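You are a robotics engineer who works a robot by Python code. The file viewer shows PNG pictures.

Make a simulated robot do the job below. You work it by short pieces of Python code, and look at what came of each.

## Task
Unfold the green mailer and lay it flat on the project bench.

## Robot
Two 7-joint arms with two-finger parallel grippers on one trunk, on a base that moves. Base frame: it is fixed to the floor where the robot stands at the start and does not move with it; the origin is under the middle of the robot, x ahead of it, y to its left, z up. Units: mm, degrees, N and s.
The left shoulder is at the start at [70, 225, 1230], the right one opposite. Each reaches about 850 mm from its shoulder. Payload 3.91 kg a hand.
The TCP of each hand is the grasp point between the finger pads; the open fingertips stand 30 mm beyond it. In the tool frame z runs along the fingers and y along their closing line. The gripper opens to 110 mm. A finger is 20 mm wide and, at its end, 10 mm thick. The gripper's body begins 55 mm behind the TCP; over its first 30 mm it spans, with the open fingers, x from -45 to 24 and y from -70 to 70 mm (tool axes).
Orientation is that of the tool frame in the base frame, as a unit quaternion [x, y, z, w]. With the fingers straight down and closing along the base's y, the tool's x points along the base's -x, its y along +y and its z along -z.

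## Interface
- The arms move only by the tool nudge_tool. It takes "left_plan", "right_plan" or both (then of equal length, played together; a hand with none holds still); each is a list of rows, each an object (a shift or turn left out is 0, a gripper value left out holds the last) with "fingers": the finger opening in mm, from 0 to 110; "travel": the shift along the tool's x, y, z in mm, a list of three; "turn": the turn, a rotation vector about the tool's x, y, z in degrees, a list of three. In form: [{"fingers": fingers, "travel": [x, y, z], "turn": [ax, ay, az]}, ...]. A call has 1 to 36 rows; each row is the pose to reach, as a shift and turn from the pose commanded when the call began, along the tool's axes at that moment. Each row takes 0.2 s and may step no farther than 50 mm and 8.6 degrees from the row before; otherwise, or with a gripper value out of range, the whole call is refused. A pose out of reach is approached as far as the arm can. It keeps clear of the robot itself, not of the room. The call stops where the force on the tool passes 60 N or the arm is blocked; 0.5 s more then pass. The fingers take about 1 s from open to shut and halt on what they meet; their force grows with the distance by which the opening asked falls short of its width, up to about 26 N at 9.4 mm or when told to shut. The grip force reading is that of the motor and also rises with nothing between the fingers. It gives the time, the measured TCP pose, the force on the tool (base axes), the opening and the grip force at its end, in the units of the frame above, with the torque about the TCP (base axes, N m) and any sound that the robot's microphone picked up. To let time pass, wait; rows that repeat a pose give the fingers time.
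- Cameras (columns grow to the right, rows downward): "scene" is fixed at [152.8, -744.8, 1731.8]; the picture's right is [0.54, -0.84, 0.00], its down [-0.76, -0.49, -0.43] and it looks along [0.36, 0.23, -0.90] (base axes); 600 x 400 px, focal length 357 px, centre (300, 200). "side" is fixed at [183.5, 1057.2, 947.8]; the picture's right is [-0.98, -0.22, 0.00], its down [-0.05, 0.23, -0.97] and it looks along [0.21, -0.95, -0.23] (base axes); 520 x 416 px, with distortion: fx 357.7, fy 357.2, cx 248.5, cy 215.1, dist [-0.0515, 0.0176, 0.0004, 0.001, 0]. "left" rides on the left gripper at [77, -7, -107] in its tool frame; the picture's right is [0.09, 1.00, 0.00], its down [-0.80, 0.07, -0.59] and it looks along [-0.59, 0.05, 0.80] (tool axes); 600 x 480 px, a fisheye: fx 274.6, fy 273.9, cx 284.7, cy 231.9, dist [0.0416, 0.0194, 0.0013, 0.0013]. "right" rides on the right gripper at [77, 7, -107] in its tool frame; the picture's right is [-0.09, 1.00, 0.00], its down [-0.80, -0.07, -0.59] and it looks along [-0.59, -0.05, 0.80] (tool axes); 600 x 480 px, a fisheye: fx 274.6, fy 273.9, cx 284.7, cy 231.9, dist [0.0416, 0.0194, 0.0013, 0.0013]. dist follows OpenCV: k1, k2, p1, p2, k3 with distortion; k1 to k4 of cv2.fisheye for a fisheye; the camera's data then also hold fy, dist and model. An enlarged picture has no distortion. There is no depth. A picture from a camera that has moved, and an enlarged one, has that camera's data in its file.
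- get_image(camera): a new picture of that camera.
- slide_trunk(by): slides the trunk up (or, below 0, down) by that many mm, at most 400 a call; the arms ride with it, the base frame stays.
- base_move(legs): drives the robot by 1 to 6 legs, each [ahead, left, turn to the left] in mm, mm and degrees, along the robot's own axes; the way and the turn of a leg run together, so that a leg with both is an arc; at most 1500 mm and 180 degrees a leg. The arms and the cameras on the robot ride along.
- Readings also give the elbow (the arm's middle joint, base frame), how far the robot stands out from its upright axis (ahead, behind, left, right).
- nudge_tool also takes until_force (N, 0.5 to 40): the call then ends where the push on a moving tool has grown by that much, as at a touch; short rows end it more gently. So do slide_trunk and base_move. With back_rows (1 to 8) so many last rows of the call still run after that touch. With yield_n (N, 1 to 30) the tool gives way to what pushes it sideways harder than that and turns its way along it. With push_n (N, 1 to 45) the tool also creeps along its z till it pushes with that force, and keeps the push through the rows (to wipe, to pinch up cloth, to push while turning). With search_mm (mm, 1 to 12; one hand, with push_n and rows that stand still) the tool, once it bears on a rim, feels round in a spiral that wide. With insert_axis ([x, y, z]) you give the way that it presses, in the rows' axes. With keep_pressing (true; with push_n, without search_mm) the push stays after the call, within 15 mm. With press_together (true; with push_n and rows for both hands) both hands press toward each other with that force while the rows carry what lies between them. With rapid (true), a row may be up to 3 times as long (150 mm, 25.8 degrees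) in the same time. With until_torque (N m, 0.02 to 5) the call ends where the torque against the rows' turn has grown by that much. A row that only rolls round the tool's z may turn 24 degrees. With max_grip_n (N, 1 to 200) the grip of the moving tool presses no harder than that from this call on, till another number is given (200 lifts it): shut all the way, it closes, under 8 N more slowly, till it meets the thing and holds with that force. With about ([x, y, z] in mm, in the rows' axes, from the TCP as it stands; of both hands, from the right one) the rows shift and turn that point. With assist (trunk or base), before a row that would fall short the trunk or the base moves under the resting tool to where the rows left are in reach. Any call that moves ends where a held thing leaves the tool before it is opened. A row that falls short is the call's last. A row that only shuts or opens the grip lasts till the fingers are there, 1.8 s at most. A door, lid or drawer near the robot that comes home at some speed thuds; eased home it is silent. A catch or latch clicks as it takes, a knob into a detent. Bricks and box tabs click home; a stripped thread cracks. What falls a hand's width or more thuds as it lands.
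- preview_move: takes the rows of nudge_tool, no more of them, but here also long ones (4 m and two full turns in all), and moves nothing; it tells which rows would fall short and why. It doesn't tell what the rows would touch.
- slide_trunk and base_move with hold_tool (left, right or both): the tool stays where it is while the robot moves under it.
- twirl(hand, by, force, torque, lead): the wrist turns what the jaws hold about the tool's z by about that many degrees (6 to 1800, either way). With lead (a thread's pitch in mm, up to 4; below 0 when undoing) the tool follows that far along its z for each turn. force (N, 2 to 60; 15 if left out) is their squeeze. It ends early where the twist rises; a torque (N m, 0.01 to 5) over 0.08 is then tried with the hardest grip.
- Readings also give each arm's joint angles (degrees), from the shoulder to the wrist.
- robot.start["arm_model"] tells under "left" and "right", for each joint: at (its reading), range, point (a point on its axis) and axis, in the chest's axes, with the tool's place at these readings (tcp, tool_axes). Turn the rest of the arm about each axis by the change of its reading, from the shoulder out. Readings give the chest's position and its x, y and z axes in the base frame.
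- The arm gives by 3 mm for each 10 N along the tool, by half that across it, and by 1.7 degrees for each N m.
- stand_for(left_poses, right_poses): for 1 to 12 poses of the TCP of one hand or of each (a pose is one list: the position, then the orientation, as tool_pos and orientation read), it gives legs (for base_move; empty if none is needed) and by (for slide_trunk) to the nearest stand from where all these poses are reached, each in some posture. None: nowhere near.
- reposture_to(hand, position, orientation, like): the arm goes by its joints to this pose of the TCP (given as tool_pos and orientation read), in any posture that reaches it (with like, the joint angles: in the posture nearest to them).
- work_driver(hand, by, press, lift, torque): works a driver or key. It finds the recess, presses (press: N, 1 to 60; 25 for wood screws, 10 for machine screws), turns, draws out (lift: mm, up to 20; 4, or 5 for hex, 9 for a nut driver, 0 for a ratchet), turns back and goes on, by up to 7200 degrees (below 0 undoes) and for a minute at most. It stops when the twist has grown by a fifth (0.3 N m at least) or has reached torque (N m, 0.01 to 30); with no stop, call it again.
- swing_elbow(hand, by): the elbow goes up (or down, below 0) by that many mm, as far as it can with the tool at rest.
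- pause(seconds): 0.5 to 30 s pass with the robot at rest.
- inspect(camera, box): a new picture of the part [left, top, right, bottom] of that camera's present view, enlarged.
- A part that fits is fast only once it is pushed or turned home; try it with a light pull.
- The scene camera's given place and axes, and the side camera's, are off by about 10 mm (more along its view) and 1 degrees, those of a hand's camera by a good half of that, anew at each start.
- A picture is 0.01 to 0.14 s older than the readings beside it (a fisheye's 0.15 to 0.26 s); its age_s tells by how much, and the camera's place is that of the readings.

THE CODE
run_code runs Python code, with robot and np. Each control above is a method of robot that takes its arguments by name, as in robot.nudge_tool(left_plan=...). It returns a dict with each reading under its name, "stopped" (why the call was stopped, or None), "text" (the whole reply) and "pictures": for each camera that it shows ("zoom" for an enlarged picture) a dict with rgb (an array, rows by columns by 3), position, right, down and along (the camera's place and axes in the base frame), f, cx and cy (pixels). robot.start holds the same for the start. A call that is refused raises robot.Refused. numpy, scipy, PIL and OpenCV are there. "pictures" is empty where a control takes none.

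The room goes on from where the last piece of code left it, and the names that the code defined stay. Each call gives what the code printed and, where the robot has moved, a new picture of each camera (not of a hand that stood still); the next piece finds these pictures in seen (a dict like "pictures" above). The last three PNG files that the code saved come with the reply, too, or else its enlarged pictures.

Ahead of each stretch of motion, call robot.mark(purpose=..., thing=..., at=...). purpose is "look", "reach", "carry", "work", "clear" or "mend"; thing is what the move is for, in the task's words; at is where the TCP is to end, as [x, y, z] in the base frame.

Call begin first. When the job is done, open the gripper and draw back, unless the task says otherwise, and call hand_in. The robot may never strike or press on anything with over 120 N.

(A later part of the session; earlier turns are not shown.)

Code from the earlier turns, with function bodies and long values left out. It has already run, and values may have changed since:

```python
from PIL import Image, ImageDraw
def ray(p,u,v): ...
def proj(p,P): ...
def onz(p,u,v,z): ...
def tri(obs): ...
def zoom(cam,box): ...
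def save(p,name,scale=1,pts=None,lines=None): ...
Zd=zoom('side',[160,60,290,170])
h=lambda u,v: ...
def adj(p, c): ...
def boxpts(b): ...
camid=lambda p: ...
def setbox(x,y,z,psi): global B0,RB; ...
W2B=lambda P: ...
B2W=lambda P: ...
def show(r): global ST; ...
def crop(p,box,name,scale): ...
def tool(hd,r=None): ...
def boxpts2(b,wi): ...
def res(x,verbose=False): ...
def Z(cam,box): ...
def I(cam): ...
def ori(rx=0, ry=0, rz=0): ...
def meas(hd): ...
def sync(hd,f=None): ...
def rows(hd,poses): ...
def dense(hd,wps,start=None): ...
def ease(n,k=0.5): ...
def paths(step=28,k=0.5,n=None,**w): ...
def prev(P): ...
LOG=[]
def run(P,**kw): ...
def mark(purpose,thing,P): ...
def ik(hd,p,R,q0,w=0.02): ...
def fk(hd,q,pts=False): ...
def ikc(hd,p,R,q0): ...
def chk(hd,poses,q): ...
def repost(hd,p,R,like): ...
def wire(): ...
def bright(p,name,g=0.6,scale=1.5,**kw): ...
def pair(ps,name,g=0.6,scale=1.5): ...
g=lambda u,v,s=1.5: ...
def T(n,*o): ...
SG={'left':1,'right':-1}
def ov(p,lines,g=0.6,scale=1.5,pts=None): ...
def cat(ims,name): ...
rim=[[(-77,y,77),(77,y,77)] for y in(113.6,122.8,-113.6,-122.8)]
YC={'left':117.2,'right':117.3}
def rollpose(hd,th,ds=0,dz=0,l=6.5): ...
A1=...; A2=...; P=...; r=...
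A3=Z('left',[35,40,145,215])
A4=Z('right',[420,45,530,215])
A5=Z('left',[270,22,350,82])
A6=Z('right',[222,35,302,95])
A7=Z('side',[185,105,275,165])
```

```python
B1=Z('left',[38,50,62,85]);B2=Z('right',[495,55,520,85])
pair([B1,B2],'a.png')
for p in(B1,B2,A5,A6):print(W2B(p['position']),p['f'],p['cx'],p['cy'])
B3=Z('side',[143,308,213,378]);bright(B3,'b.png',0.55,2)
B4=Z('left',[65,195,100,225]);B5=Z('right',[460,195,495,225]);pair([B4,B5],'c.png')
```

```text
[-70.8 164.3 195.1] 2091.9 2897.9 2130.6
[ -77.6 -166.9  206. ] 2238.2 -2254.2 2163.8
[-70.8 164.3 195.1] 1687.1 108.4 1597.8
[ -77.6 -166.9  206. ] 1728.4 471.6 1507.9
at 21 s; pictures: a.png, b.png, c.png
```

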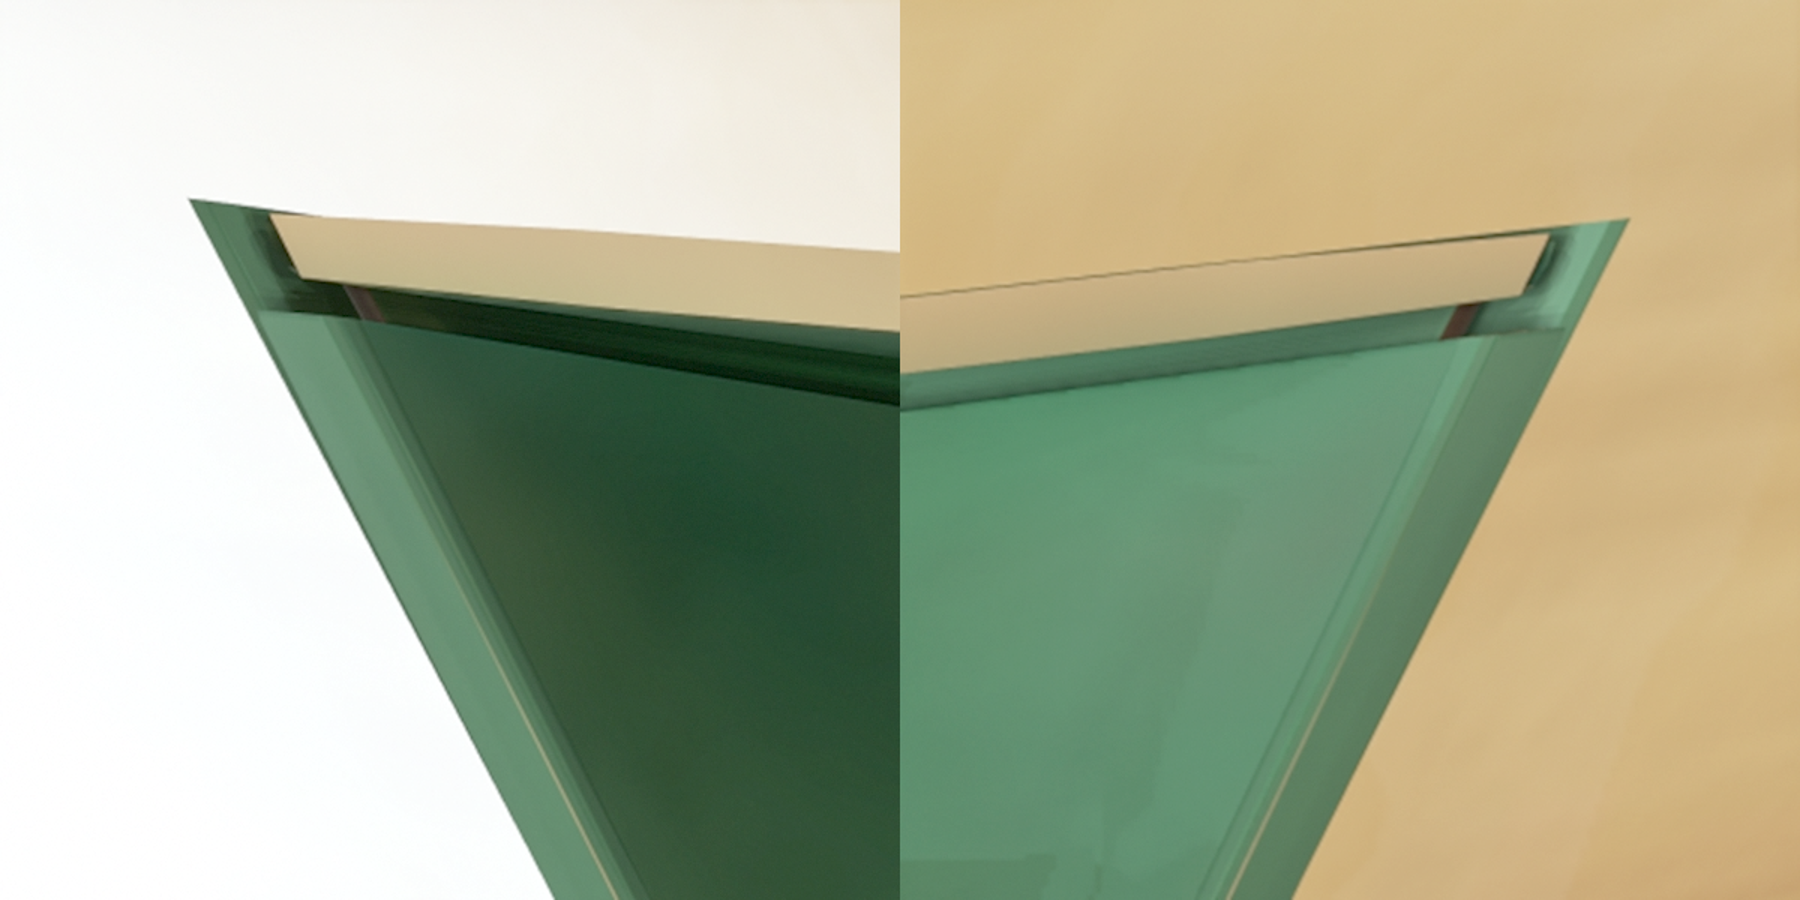

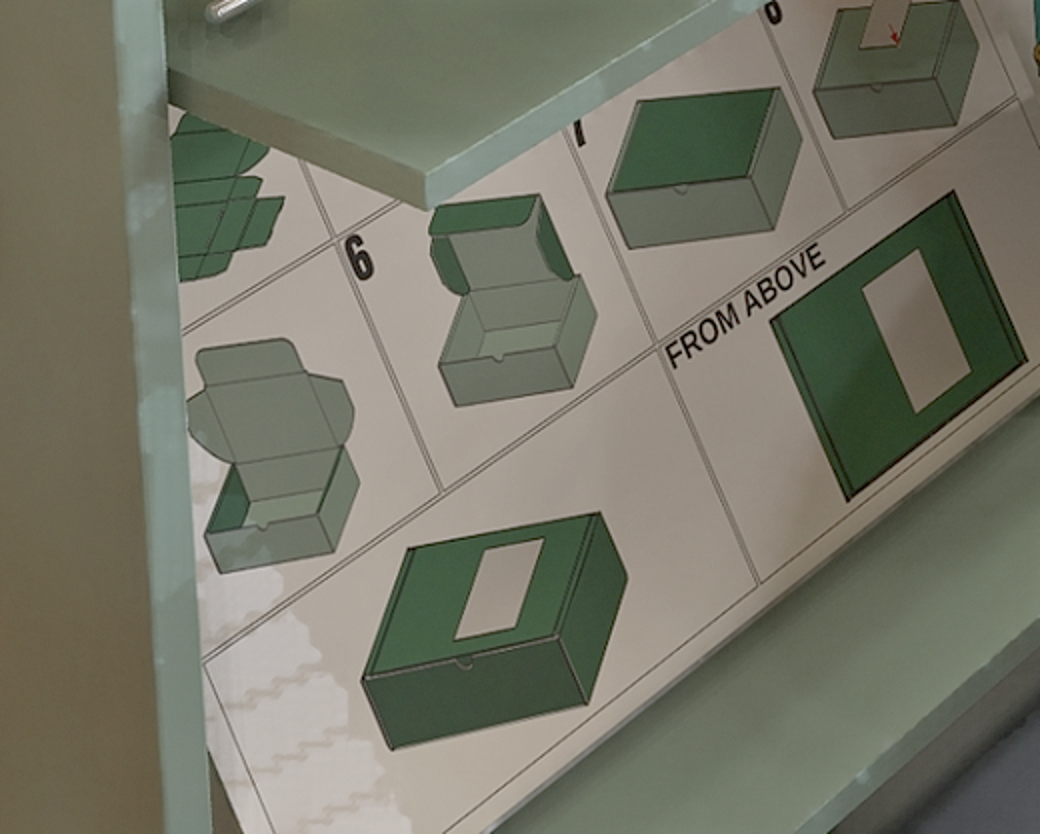

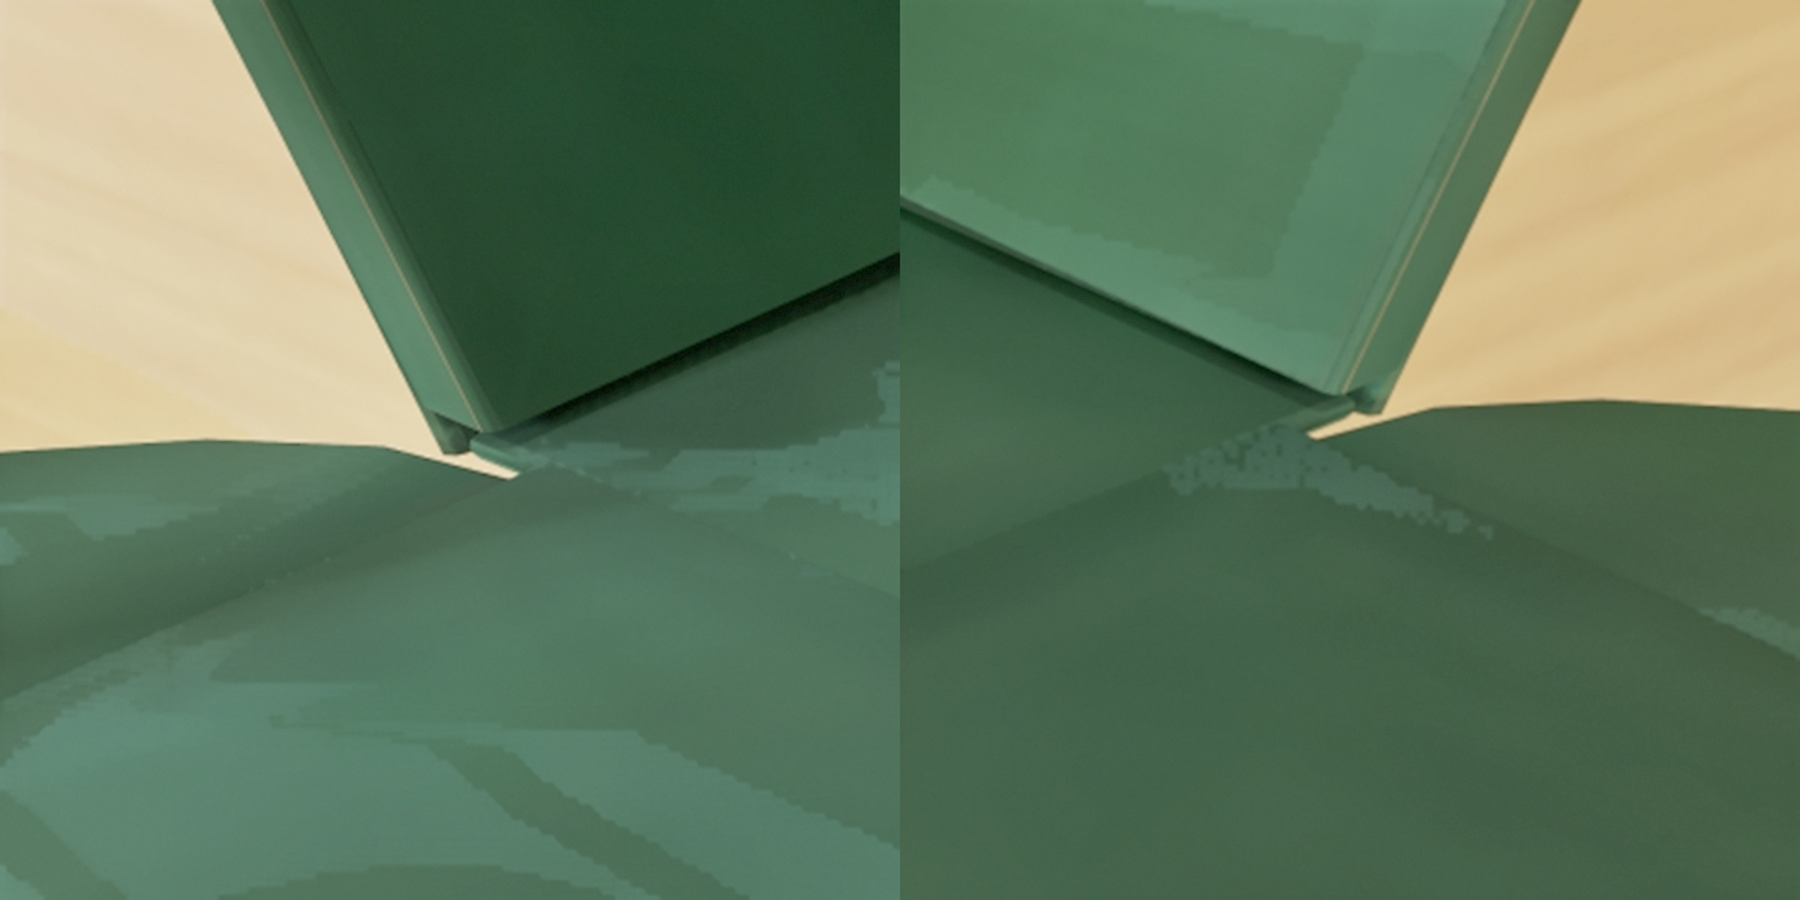

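```python
B3=Z('side',[148,312,176,340]);bright(B3,'b.png',0.5,2)
# right wall: A6 (near, offset 900) and B1 ; left wall: A5 and B2
T('R strip inner',(A6,*g(1556-900,397)),(B1,*g(335,318)))
T('R strip outer',(A6,*g(1410-900,411)),(B1,*g(258,311)))
T('R cap top',(A6,*g(1390-900,290)),(B1,*g(192,199)))
T('R front top',(A6,*g(1466-900,362)),(B1,*g(302,279)))
T('R ear top in',(A6,*g(1474-900,380)),(B1,*g(375,303)))
T('L strip inner',(A5,*g(230,357)),(B2,*g(1484-900,336)))
T('L strip outer',(A5,*g(393,370)),(B2,*g(1565-900,328)))
T('L cap top',(A5,*g(412,229)),(B2,*g(1628-900,219)))
T('L front top',(A5,*g(330,317)),(B2,*g(1521-900,295)))
T('L ear top in',(A5,*g(319,340)),(B2,*g(1450-900,322)))
```

```text
R strip inner [ -76.  -114.4   81.8] [0.3, 0.3]
R strip outer [ -76.  -121.1   82. ] [0.3, 0.3]
R cap top [ -80.2 -121.5   82.2] [0.4, 0.4]
R front top [ -77.5 -118.    80.9] [0.3, 0.3]
R ear top in [ -76.9 -116.9   78.8] [0.4, 0.4]
L strip inner [-76.3 114.6  79.7] [0.2, 0.2]
L strip outer [-76.3 121.5  79.9] [0.2, 0.2]
L cap top [-80.4 121.7  80.2] [0.3, 0.3]
L front top [-77.8 118.3  78.8] [0.3, 0.3]
L ear top in [-77.1 117.1  76.8] [0.2, 0.2]
at 21 s; pictures: b.png
```

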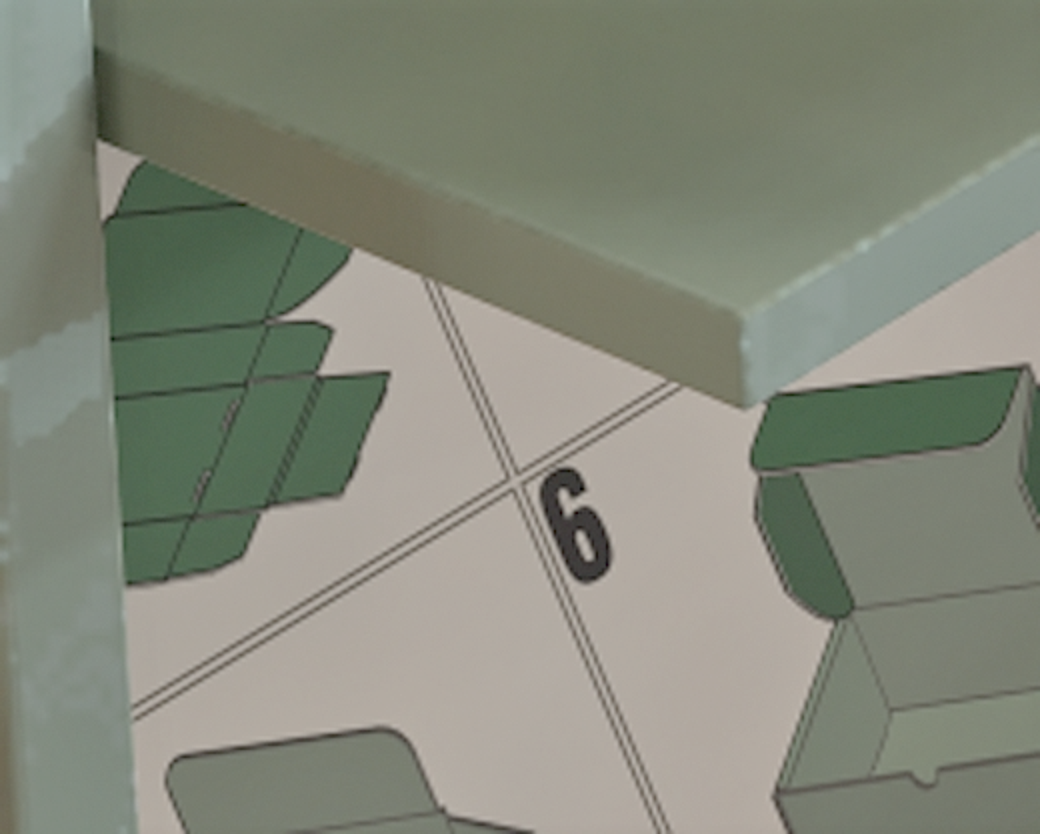

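```python
Zd2=zoom('side',[160,60,290,170])
a=np.array(Zd['rgb'])[250:370,130:410];b=np.array(Zd2['rgb'])[250:370,130:410]
im=Image.fromarray(np.concatenate([a,b],0).astype(np.uint8));im.resize((im.width*5,im.height*5),Image.BICUBIC).save('a.png')
for x in(160,200,250,300,340,380):
    out=[]
    for A in(Zd,Zd2):
        c=np.array(A['rgb']).astype(float)[320:360,x-3:x+4].mean(1);gn=c[:,0]-c[:,1]
        i=np.where(gn<0)[0].max();out.append(round(320+i+(-gn[i])/(gn[i+1]-gn[i]),1))
    print(x,out)
print(np.linalg.norm(Zd['position']-B0)/Zd['f'])
print(LOG[-1]['text'])
```

```text
160 [np.float64(340.9), np.float64(340.9)]
200 [np.float64(343.0), np.float64(342.7)]
250 [np.float64(345.8), np.float64(345.6)]
300 [np.float64(344.4), np.float64(343.8)]
340 [np.float64(341.3), np.float64(340.8)]
380 [np.float64(338.2), np.float64(337.8)]
1.1259856554927847
clock: 20.5
left_tool_pos: [626.1, -263.9, 955.5]
left_orientation: [0.177, 0.961, -0.21, -0.039]
left_force: [-2.1, -4.3, 0.8]
left_moment: [0.12, -0.19, 0.08]
left_opening: 12.1
left_grasp_force: 25.4
left_joint angles: [101.8, 40.6, -114.2, 89.1, -53.6, 24.6, 143.8]
left_elbow: [498.6, 76.8, 1269.7]
right_tool_pos: [534.3, -505.8, 953.0]
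right_orientation: [0.176, 0.961, 0.209, 0.041]
right_force: [2.3, 5.7, 0.2]
right_moment: [-0.22, 0.16, -0.07]
right_opening: 12.8
right_grasp_force: 26.0
right_joint angles: [101.3, 39.3, -114.0, 89.1, -52.9, 23.8, 145.1]
right_elbow: [215.6, -683.9, 1269.4]
left joints allow a turn about the tool's z of: [330.0, -30.0]
right joints allow a turn about the tool's z of: [30.0, -330.0]
trunk travel left (down, up): [-725.0, 215.0]
robot x, y, heading: [70.8, -194.4, -21.2]
stands out: [596.0, 265.0, 485.0, 479.0]
chest position: [74.3, -197.5, 1235.4]
chest axes: [[0.9345, -0.356, -0.0047], [0.356, 0.9345, 0.0], [0.0044, -0.0016, 1.0]]
at 21 s; pictures: a.png
```

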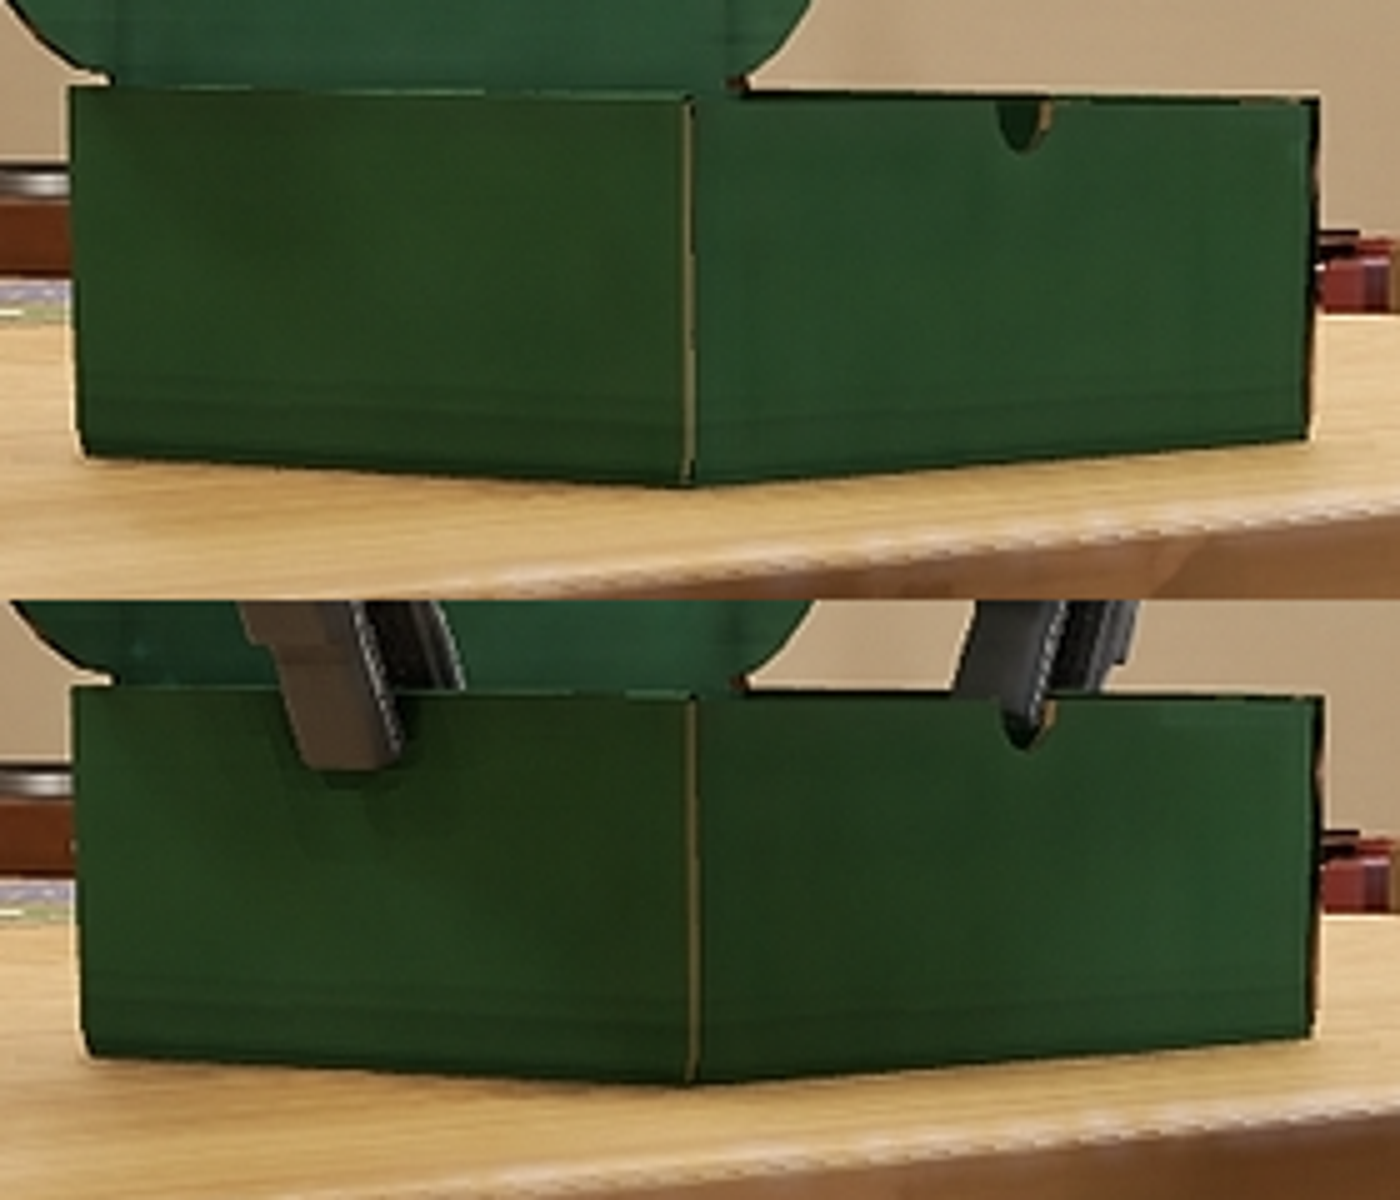

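```python
def rp(hd,th,yc=115.8,z0=69.,f=0,l=9.):
    t=np.radians(abs(th));sg=SG[hd];w=9.3
    g=w*np.cos(t)+l*np.sin(t)
    if th>=0: s=yc+w/2-np.cos(t)*g/2;z=z0+np.sin(t)*g/2
    else: s=yc-w/2+np.cos(t)*g/2;z=z0-np.sin(t)*w/2
    return np.array([0,s*sg,z]),ori(-sg*th),f
robot.mark(purpose='mend',thing='side walls of the green mailer',at=B2W([0,112,99]).round().tolist())
P={hd:[rp(hd,25,117.2,f=22)]+[rp(hd,th,yc,z,f=22) for th,yc,z in((22,117.2,69),(16,117.2,69),(9,117,69.5),(2,116.6,70),(-4,116.2,70),(-8,116,70),(-10,115.8,70))]+[rp(hd,-10,115.8,70,f=0)] for hd in SG}
pv=prev(P)
if 'every row' in pv['text']:
    r=run(P,max_grip_n=200)
    A1=Z('left',[200,20,440,260]);A2=Z('right',[180,20,420,260]);pair([A1,A2],'a.png')
```

```text
every row is in reach
t 24.0 stopped: None
left tcp [ -0.6 113.7 100.3] tip [ -0.6 118.9  70.8] F [-0.5  3.1 -0.3] M [-0.05, 0.0, 0.01] open 9.9 25.9 
    q [107.9, 12.7, -122.2, 78.8, -75.0, 18.0, 152.8] elb [-189.3  269.9  455.7]
right tcp [  -0.5 -111.5   97.2] tip [  -0.3 -116.5   67.7] F [ 0.9 -2.   0.7] M [0.15, 0.01, 0.06] open 10.4 25.8 
    q [107.4, 11.4, -121.6, 78.3, -74.7, 17.6, 153.8] elb [-187.9 -271.1  451.7]
["left joints allow a turn about the tool's z of: [340.0, -20.0]", "right joints allow a turn about the tool's z of: [20.0, -340.0]"]
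at 24 s; pictures: scene, right, left, side, a.png
```

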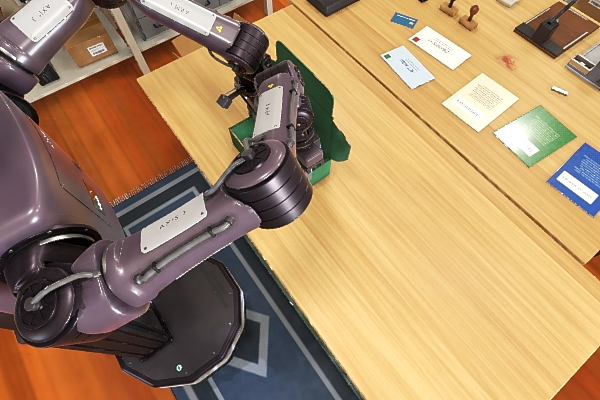

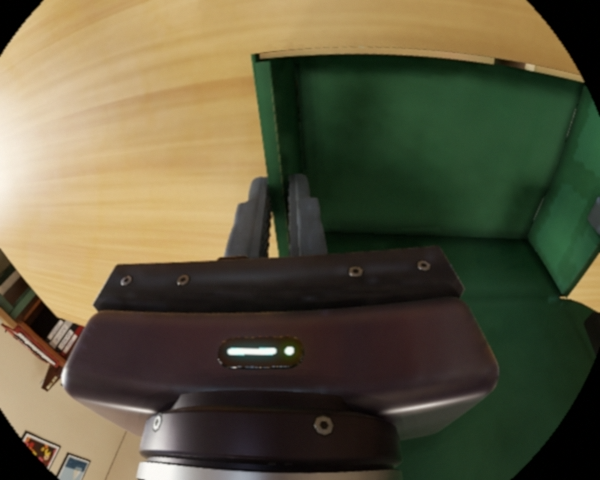

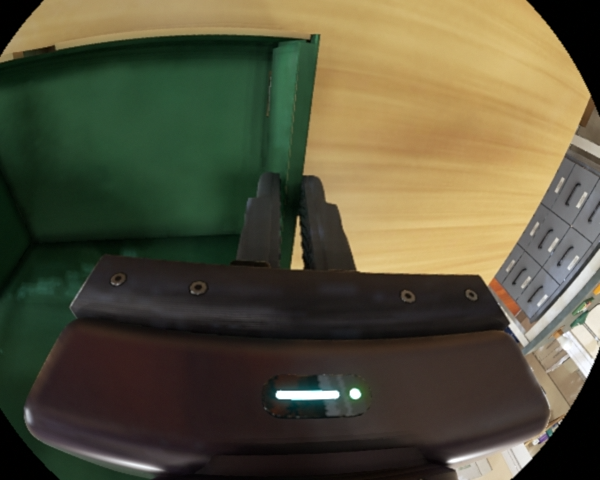

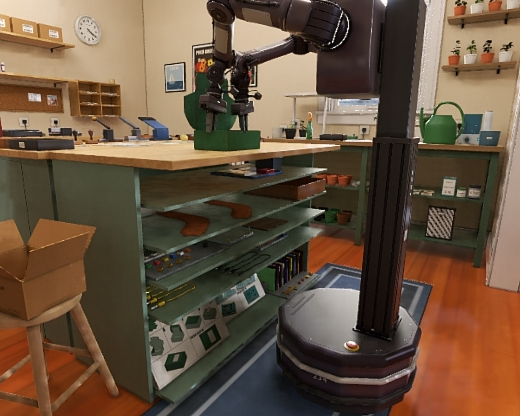

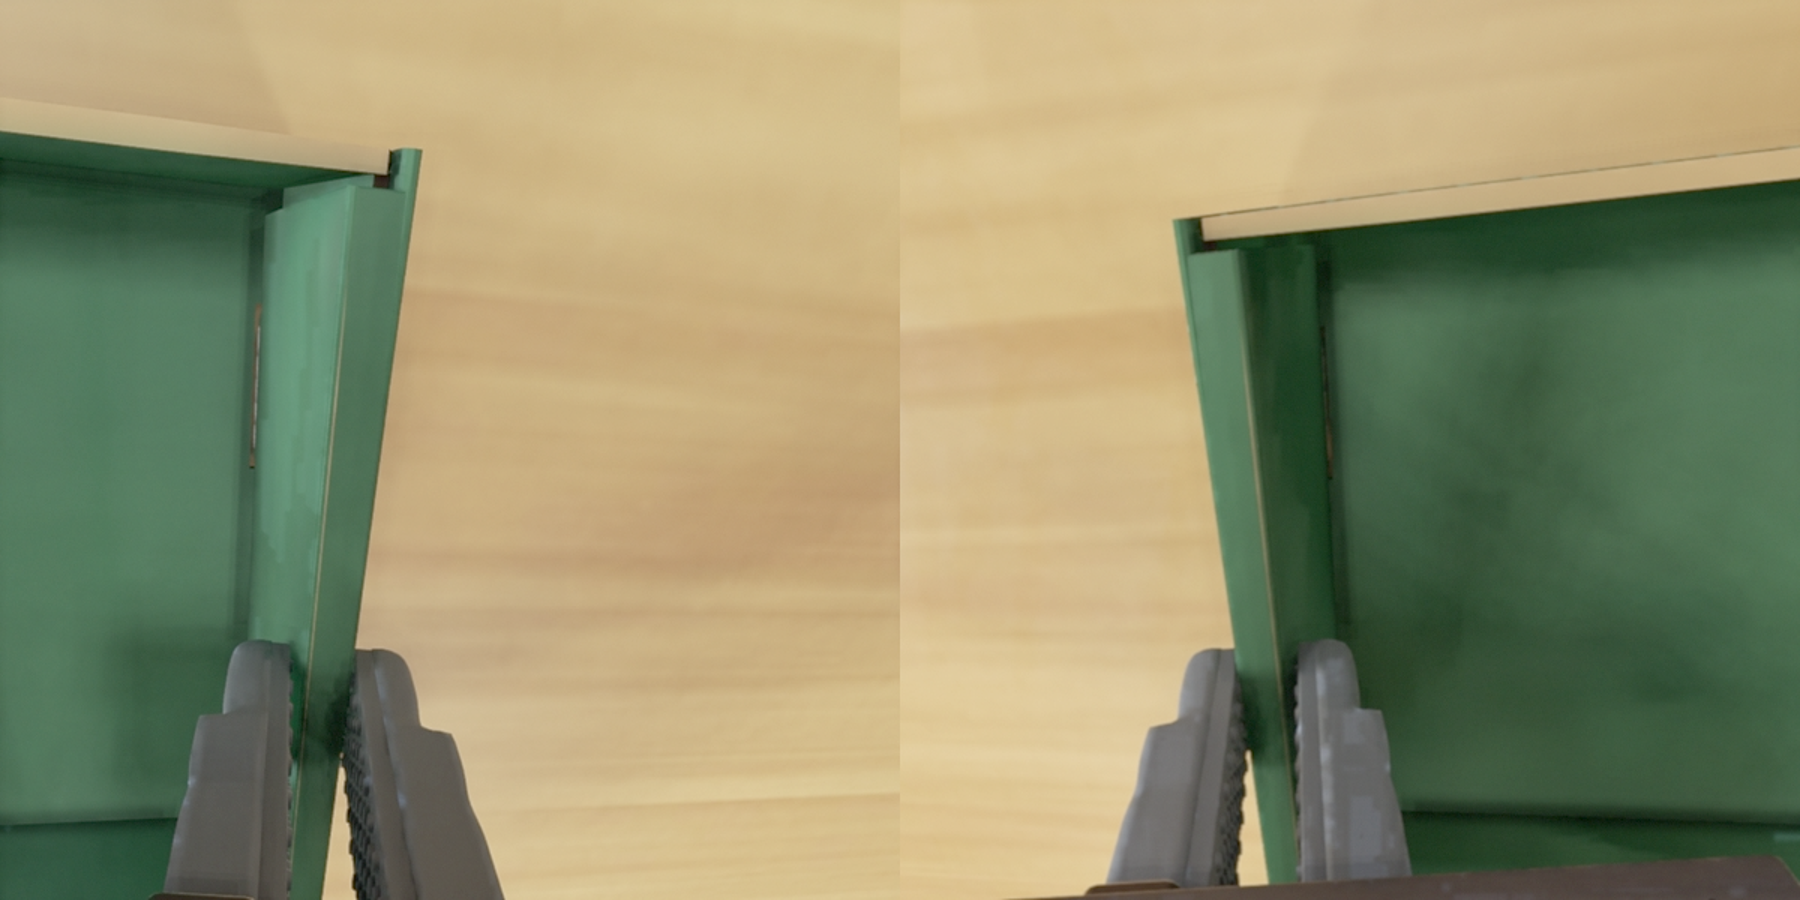

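```python
B1=Z('left',[245,55,300,130]);B2=Z('right',[520,85,600,250]);pair([B1,B2],'a.png',0.5)
B3=Z('right',[555,95,590,150]);B4=Z('right',[270,60,325,135]);pair([B3,B4],'b.png',0.5)
```

```text
at 24 s; pictures: a.png, b.png
```

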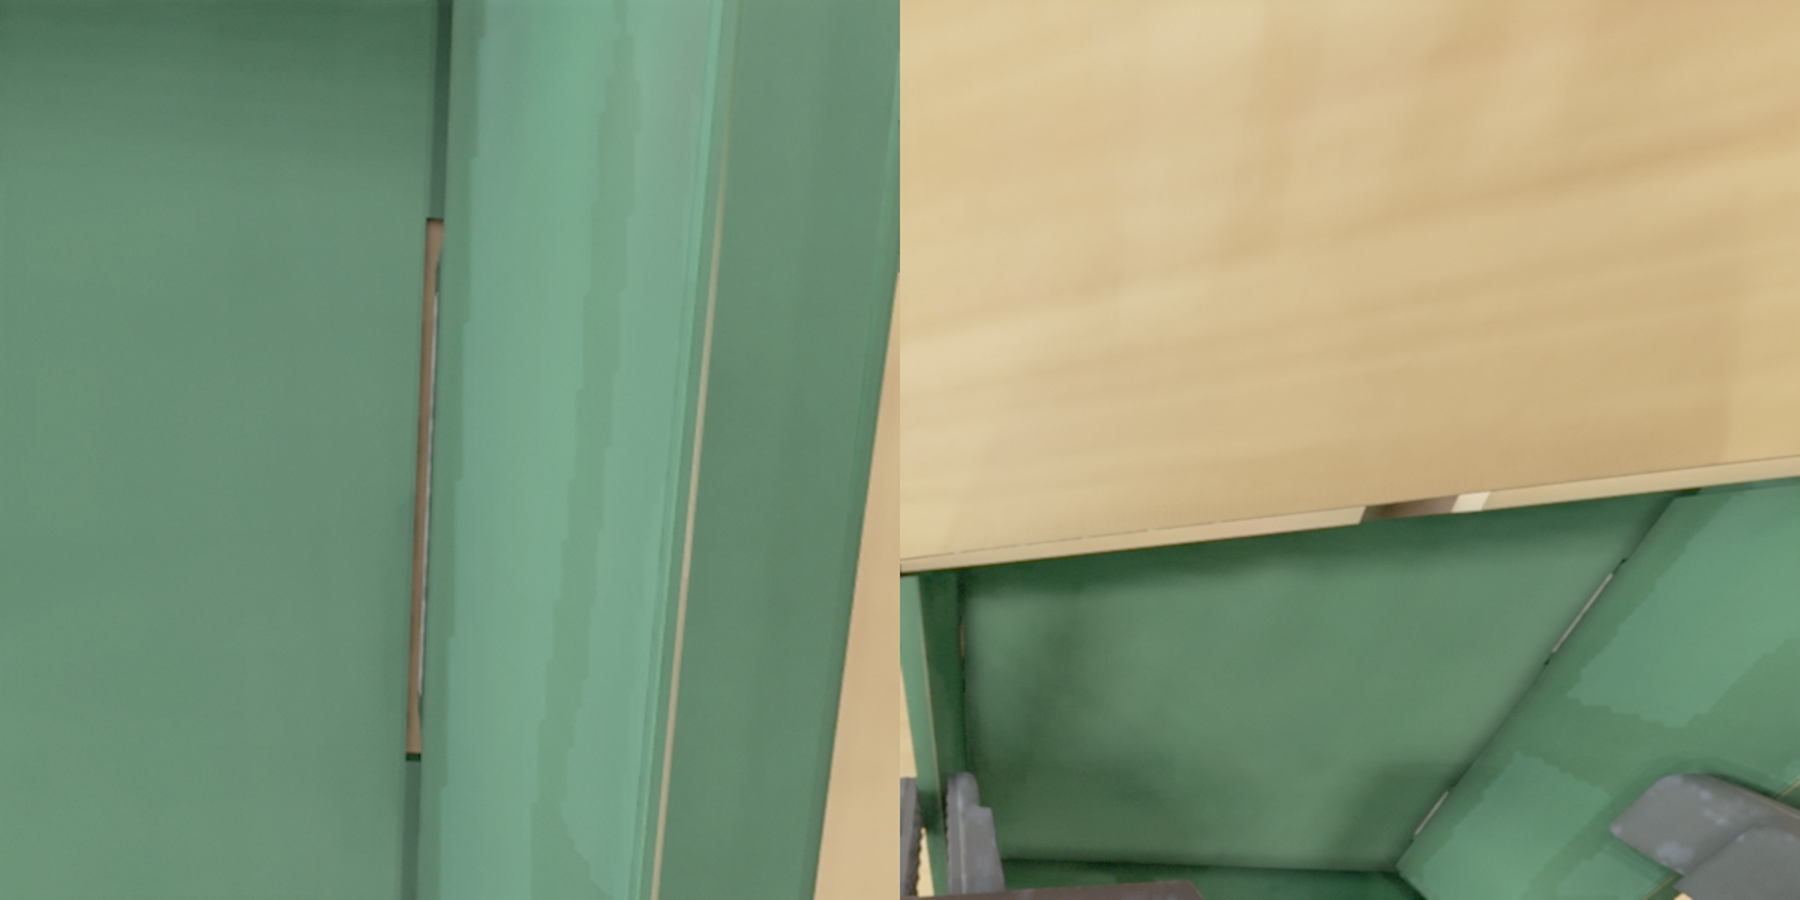

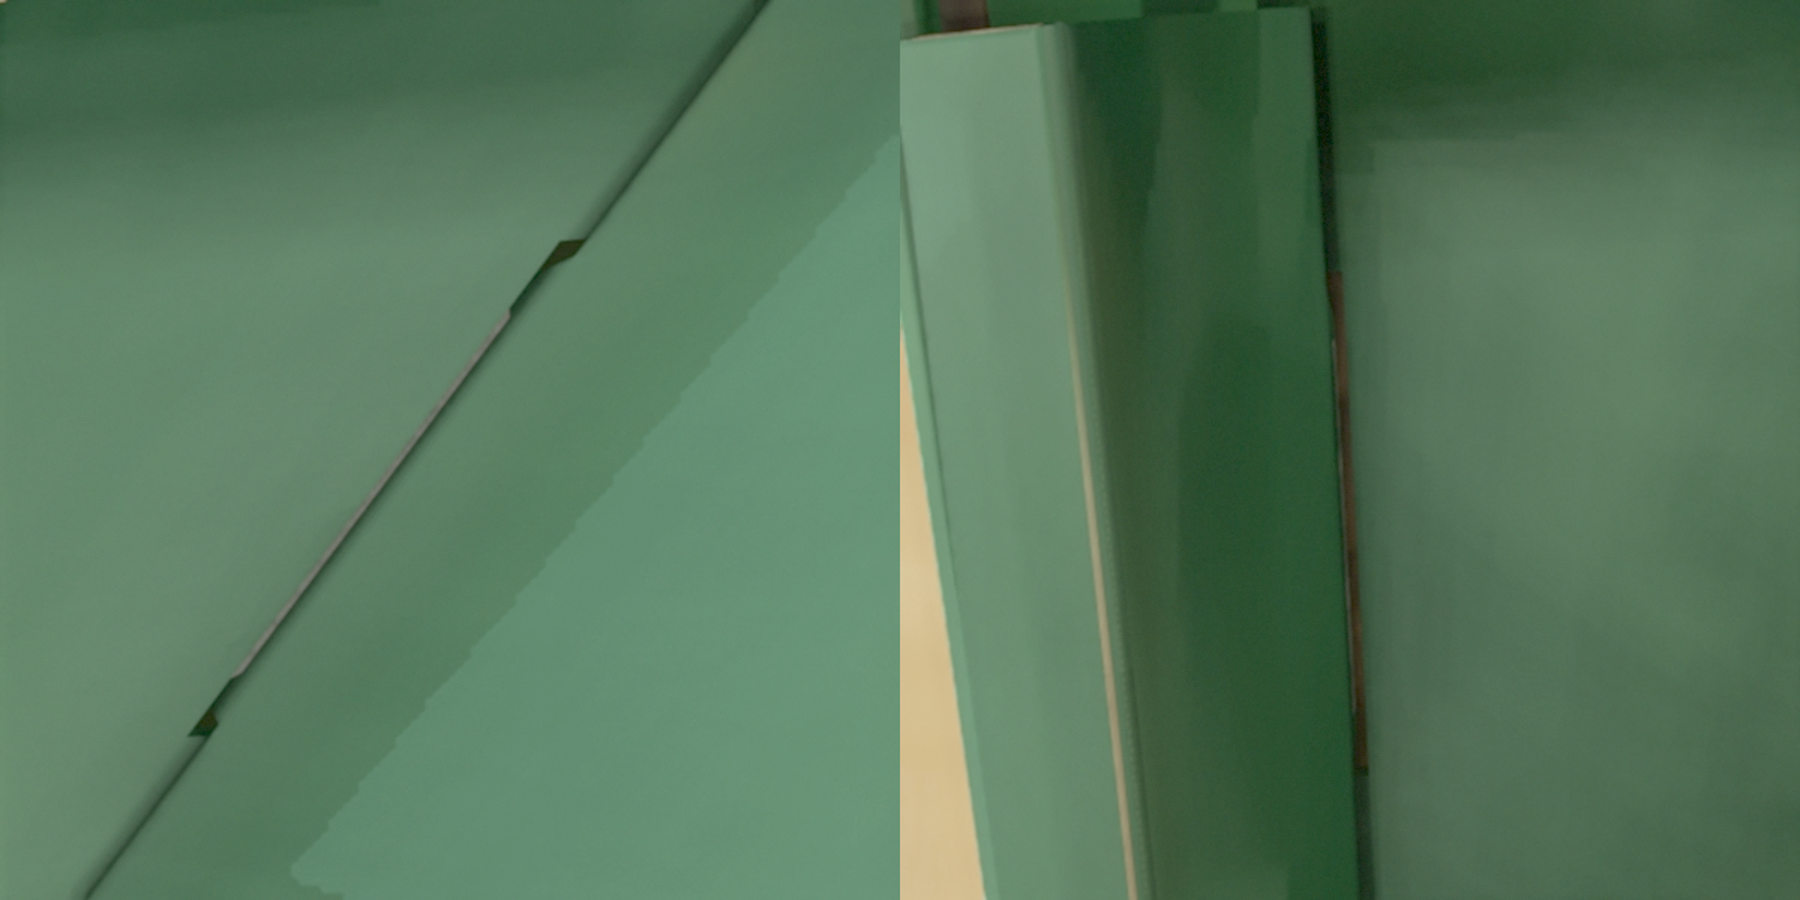

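```python
P={hd:[rp(hd,th,yc,z) for th,yc,z in((-9,115.6,70),(-6,115.4,70),(-2,115.3,70),(2,115.3,70),(6,115.3,70),(9,115.3,70),(10,115.3,70))] for hd in SG}
mark('work','inner walls of the green mailer',P);r=run(P)
A1=Z('left',[200,20,440,260]);A2=Z('right',[180,20,420,260]);pair([A1,A2],'a.png')
A3=Z('left',[0,40,130,250]);A4=Z('right',[470,45,600,250]);pair([A3,A4],'b.png')
```

```text
t 25.8 stopped: None
left tcp [  0.  121.4 101.9] tip [  0.1 116.4  72.3] F [ 1.3  3.2 -0.2] M [0.36, -0.09, 0.05] open 9.5 26.0 
    q [105.4, 29.9, -116.3, 86.6, -63.9, 19.1, 148.3] elb [-214.8  353.4  436.8]
right tcp [  -0.2 -120.9   99.7] tip [  -0.2 -116.2   70.1] F [-0.9 -4.1  2.3] M [-0.45, 0.17, 0.04] open 10.1 26.3 
    q [105.4, 27.8, -116.8, 86.1, -63.2, 19.2, 149.9] elb [-210.4 -354.2  437.1]
["left joints allow a turn about the tool's z of: [330.0, -30.0]", "right joints allow a turn about the tool's z of: [30.0, -340.0]"]
at 26 s; pictures: scene, right, left, side, a.png, b.png
```

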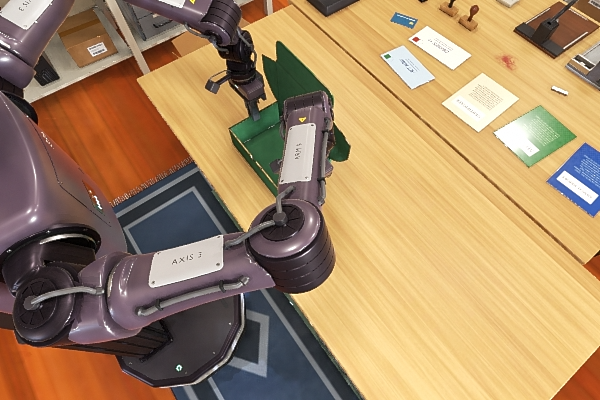

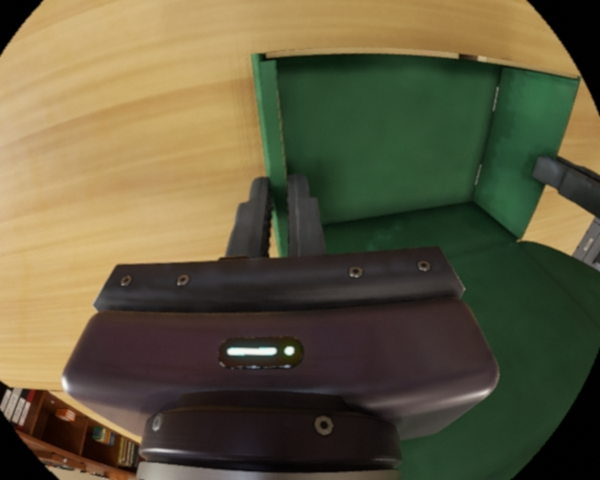

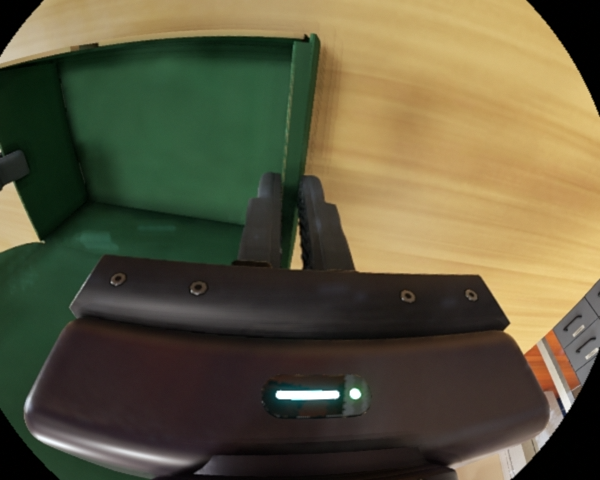

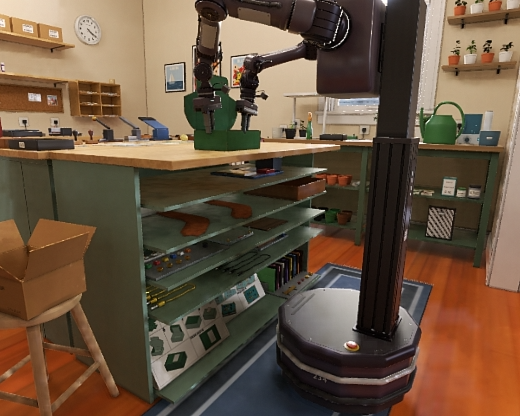

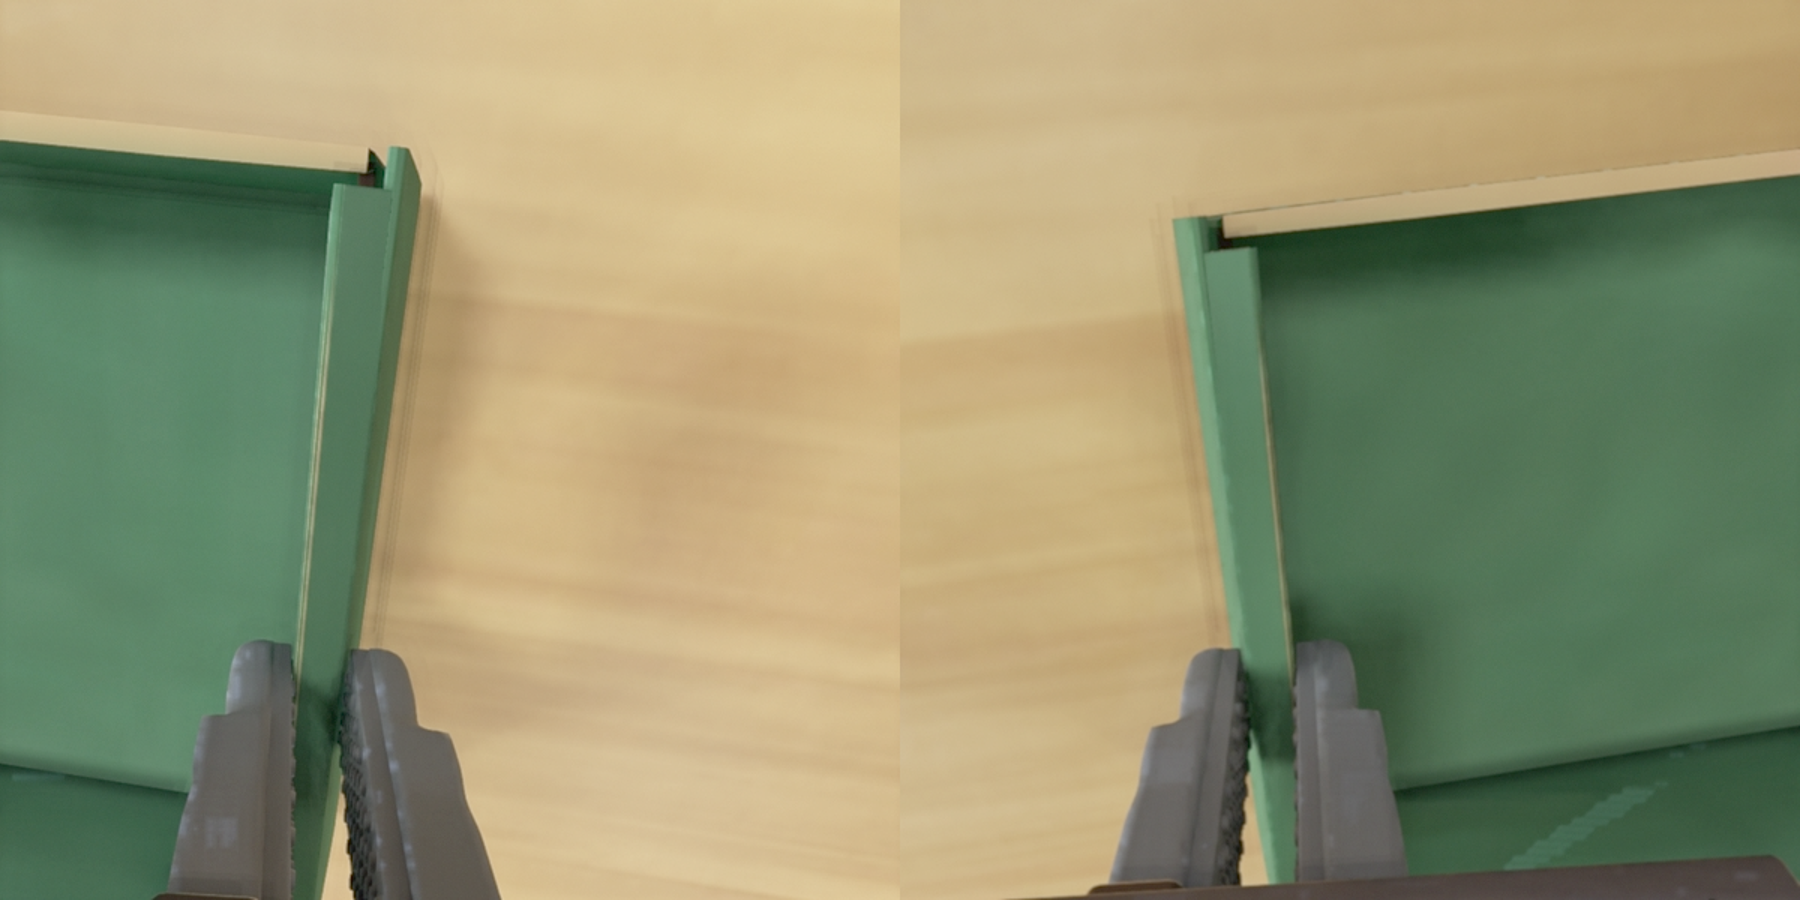

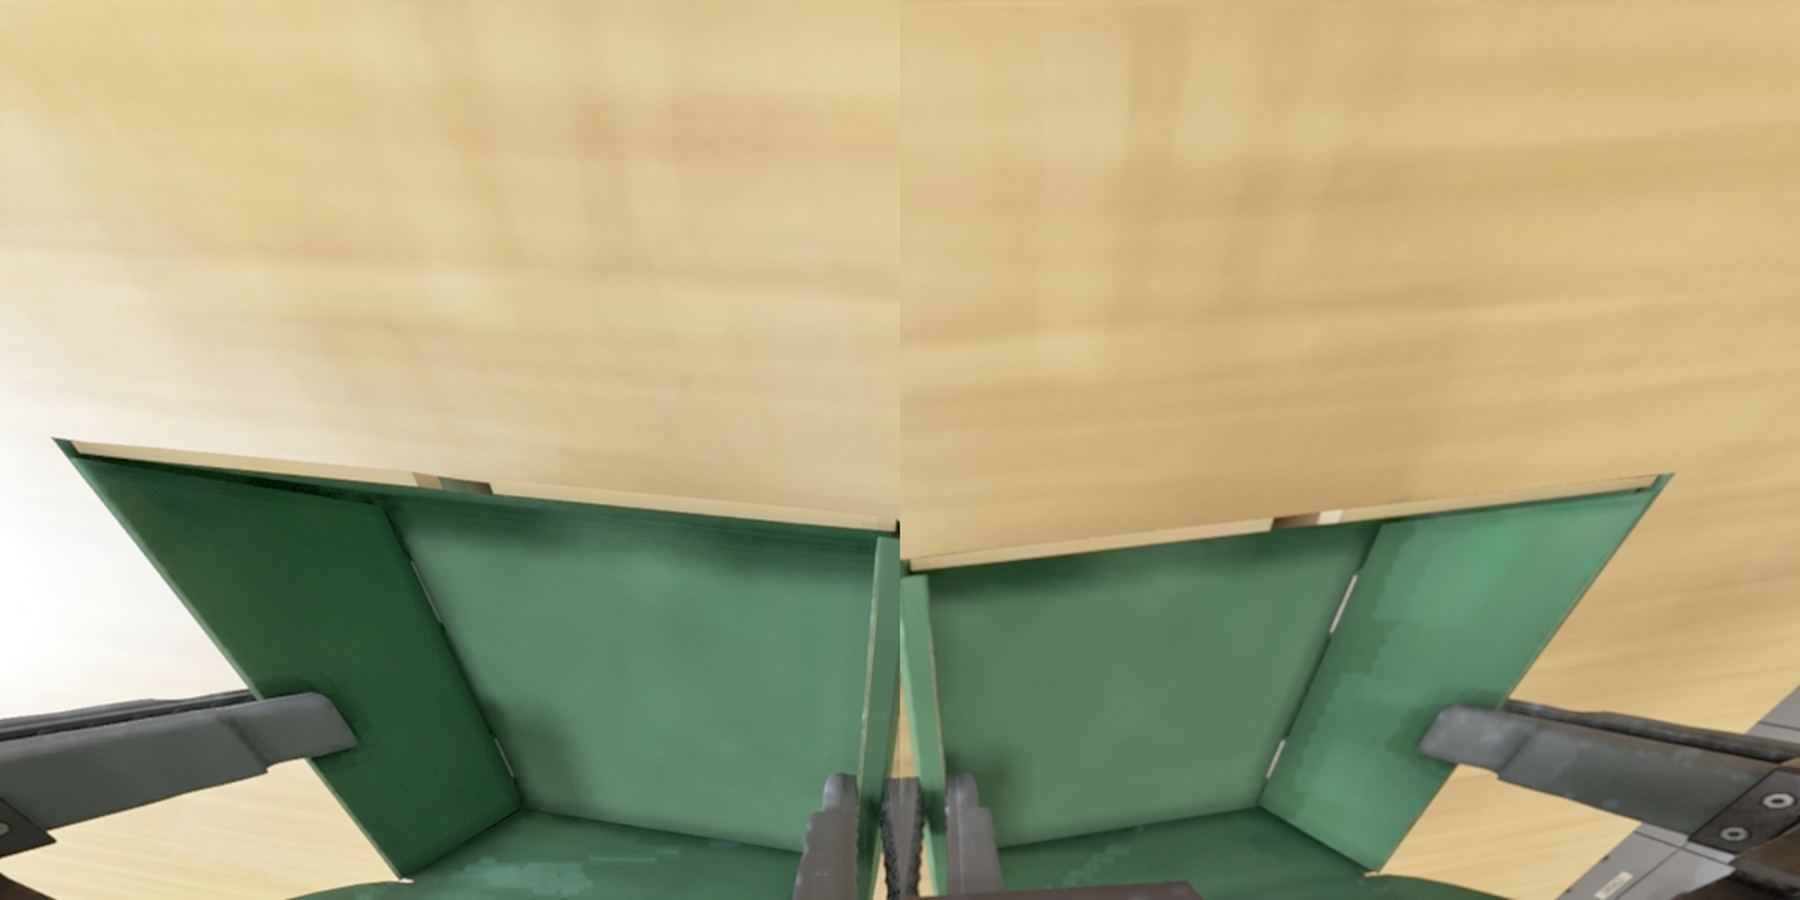

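```python
B3=Z('right',[478,75,518,125]);B4=Z('left',[45,85,85,135]);pair([B3,B4],'c.png',0.5)
P={hd:[rp(hd,th,yc,z) for th,yc,z in((11,115.3,70),(14,115.4,70),(18,115.5,70),(22,115.6,70),(25,115.7,70),(26,115.7,70))] for hd in SG}
mark('work','inner walls of the green mailer',P);r=run(P)
A1=Z('left',[150,20,390,260]);A2=Z('right',[200,20,440,260]);pair([A1,A2],'a.png')
A3=Z('left',[35,40,185,215]);A4=Z('right',[380,45,530,215]);pair([A3,A4],'b.png')
```

```text
t 27.3 stopped: None
left tcp [ -0.3 130.  101.4] tip [ -0.2 117.2  74.3] F [0.5 3.7 1.6] M [0.38, -0.09, 0.08] open 11.5 25.9 
    q [101.1, 41.2, -113.5, 89.0, -53.5, 24.5, 143.3] elb [-242.7  402.   414.1]
right tcp [  -0.5 -128.8   98.8] tip [  -0.4 -116.    71.7] F [ 0.3 -2.7  1.8] M [-0.54, -0.02, 0.08] open 12.5 26.2 
    q [100.1, 40.0, -112.7, 88.8, -53.0, 23.7, 144.1] elb [-234.9 -409.5  413.6]
["left joints allow a turn about the tool's z of: [330.0, -30.0]", "right joints allow a turn about the tool's z of: [30.0, -330.0]"]
at 27 s; pictures: scene, right, left, side, c.png, a.png, b.png
```

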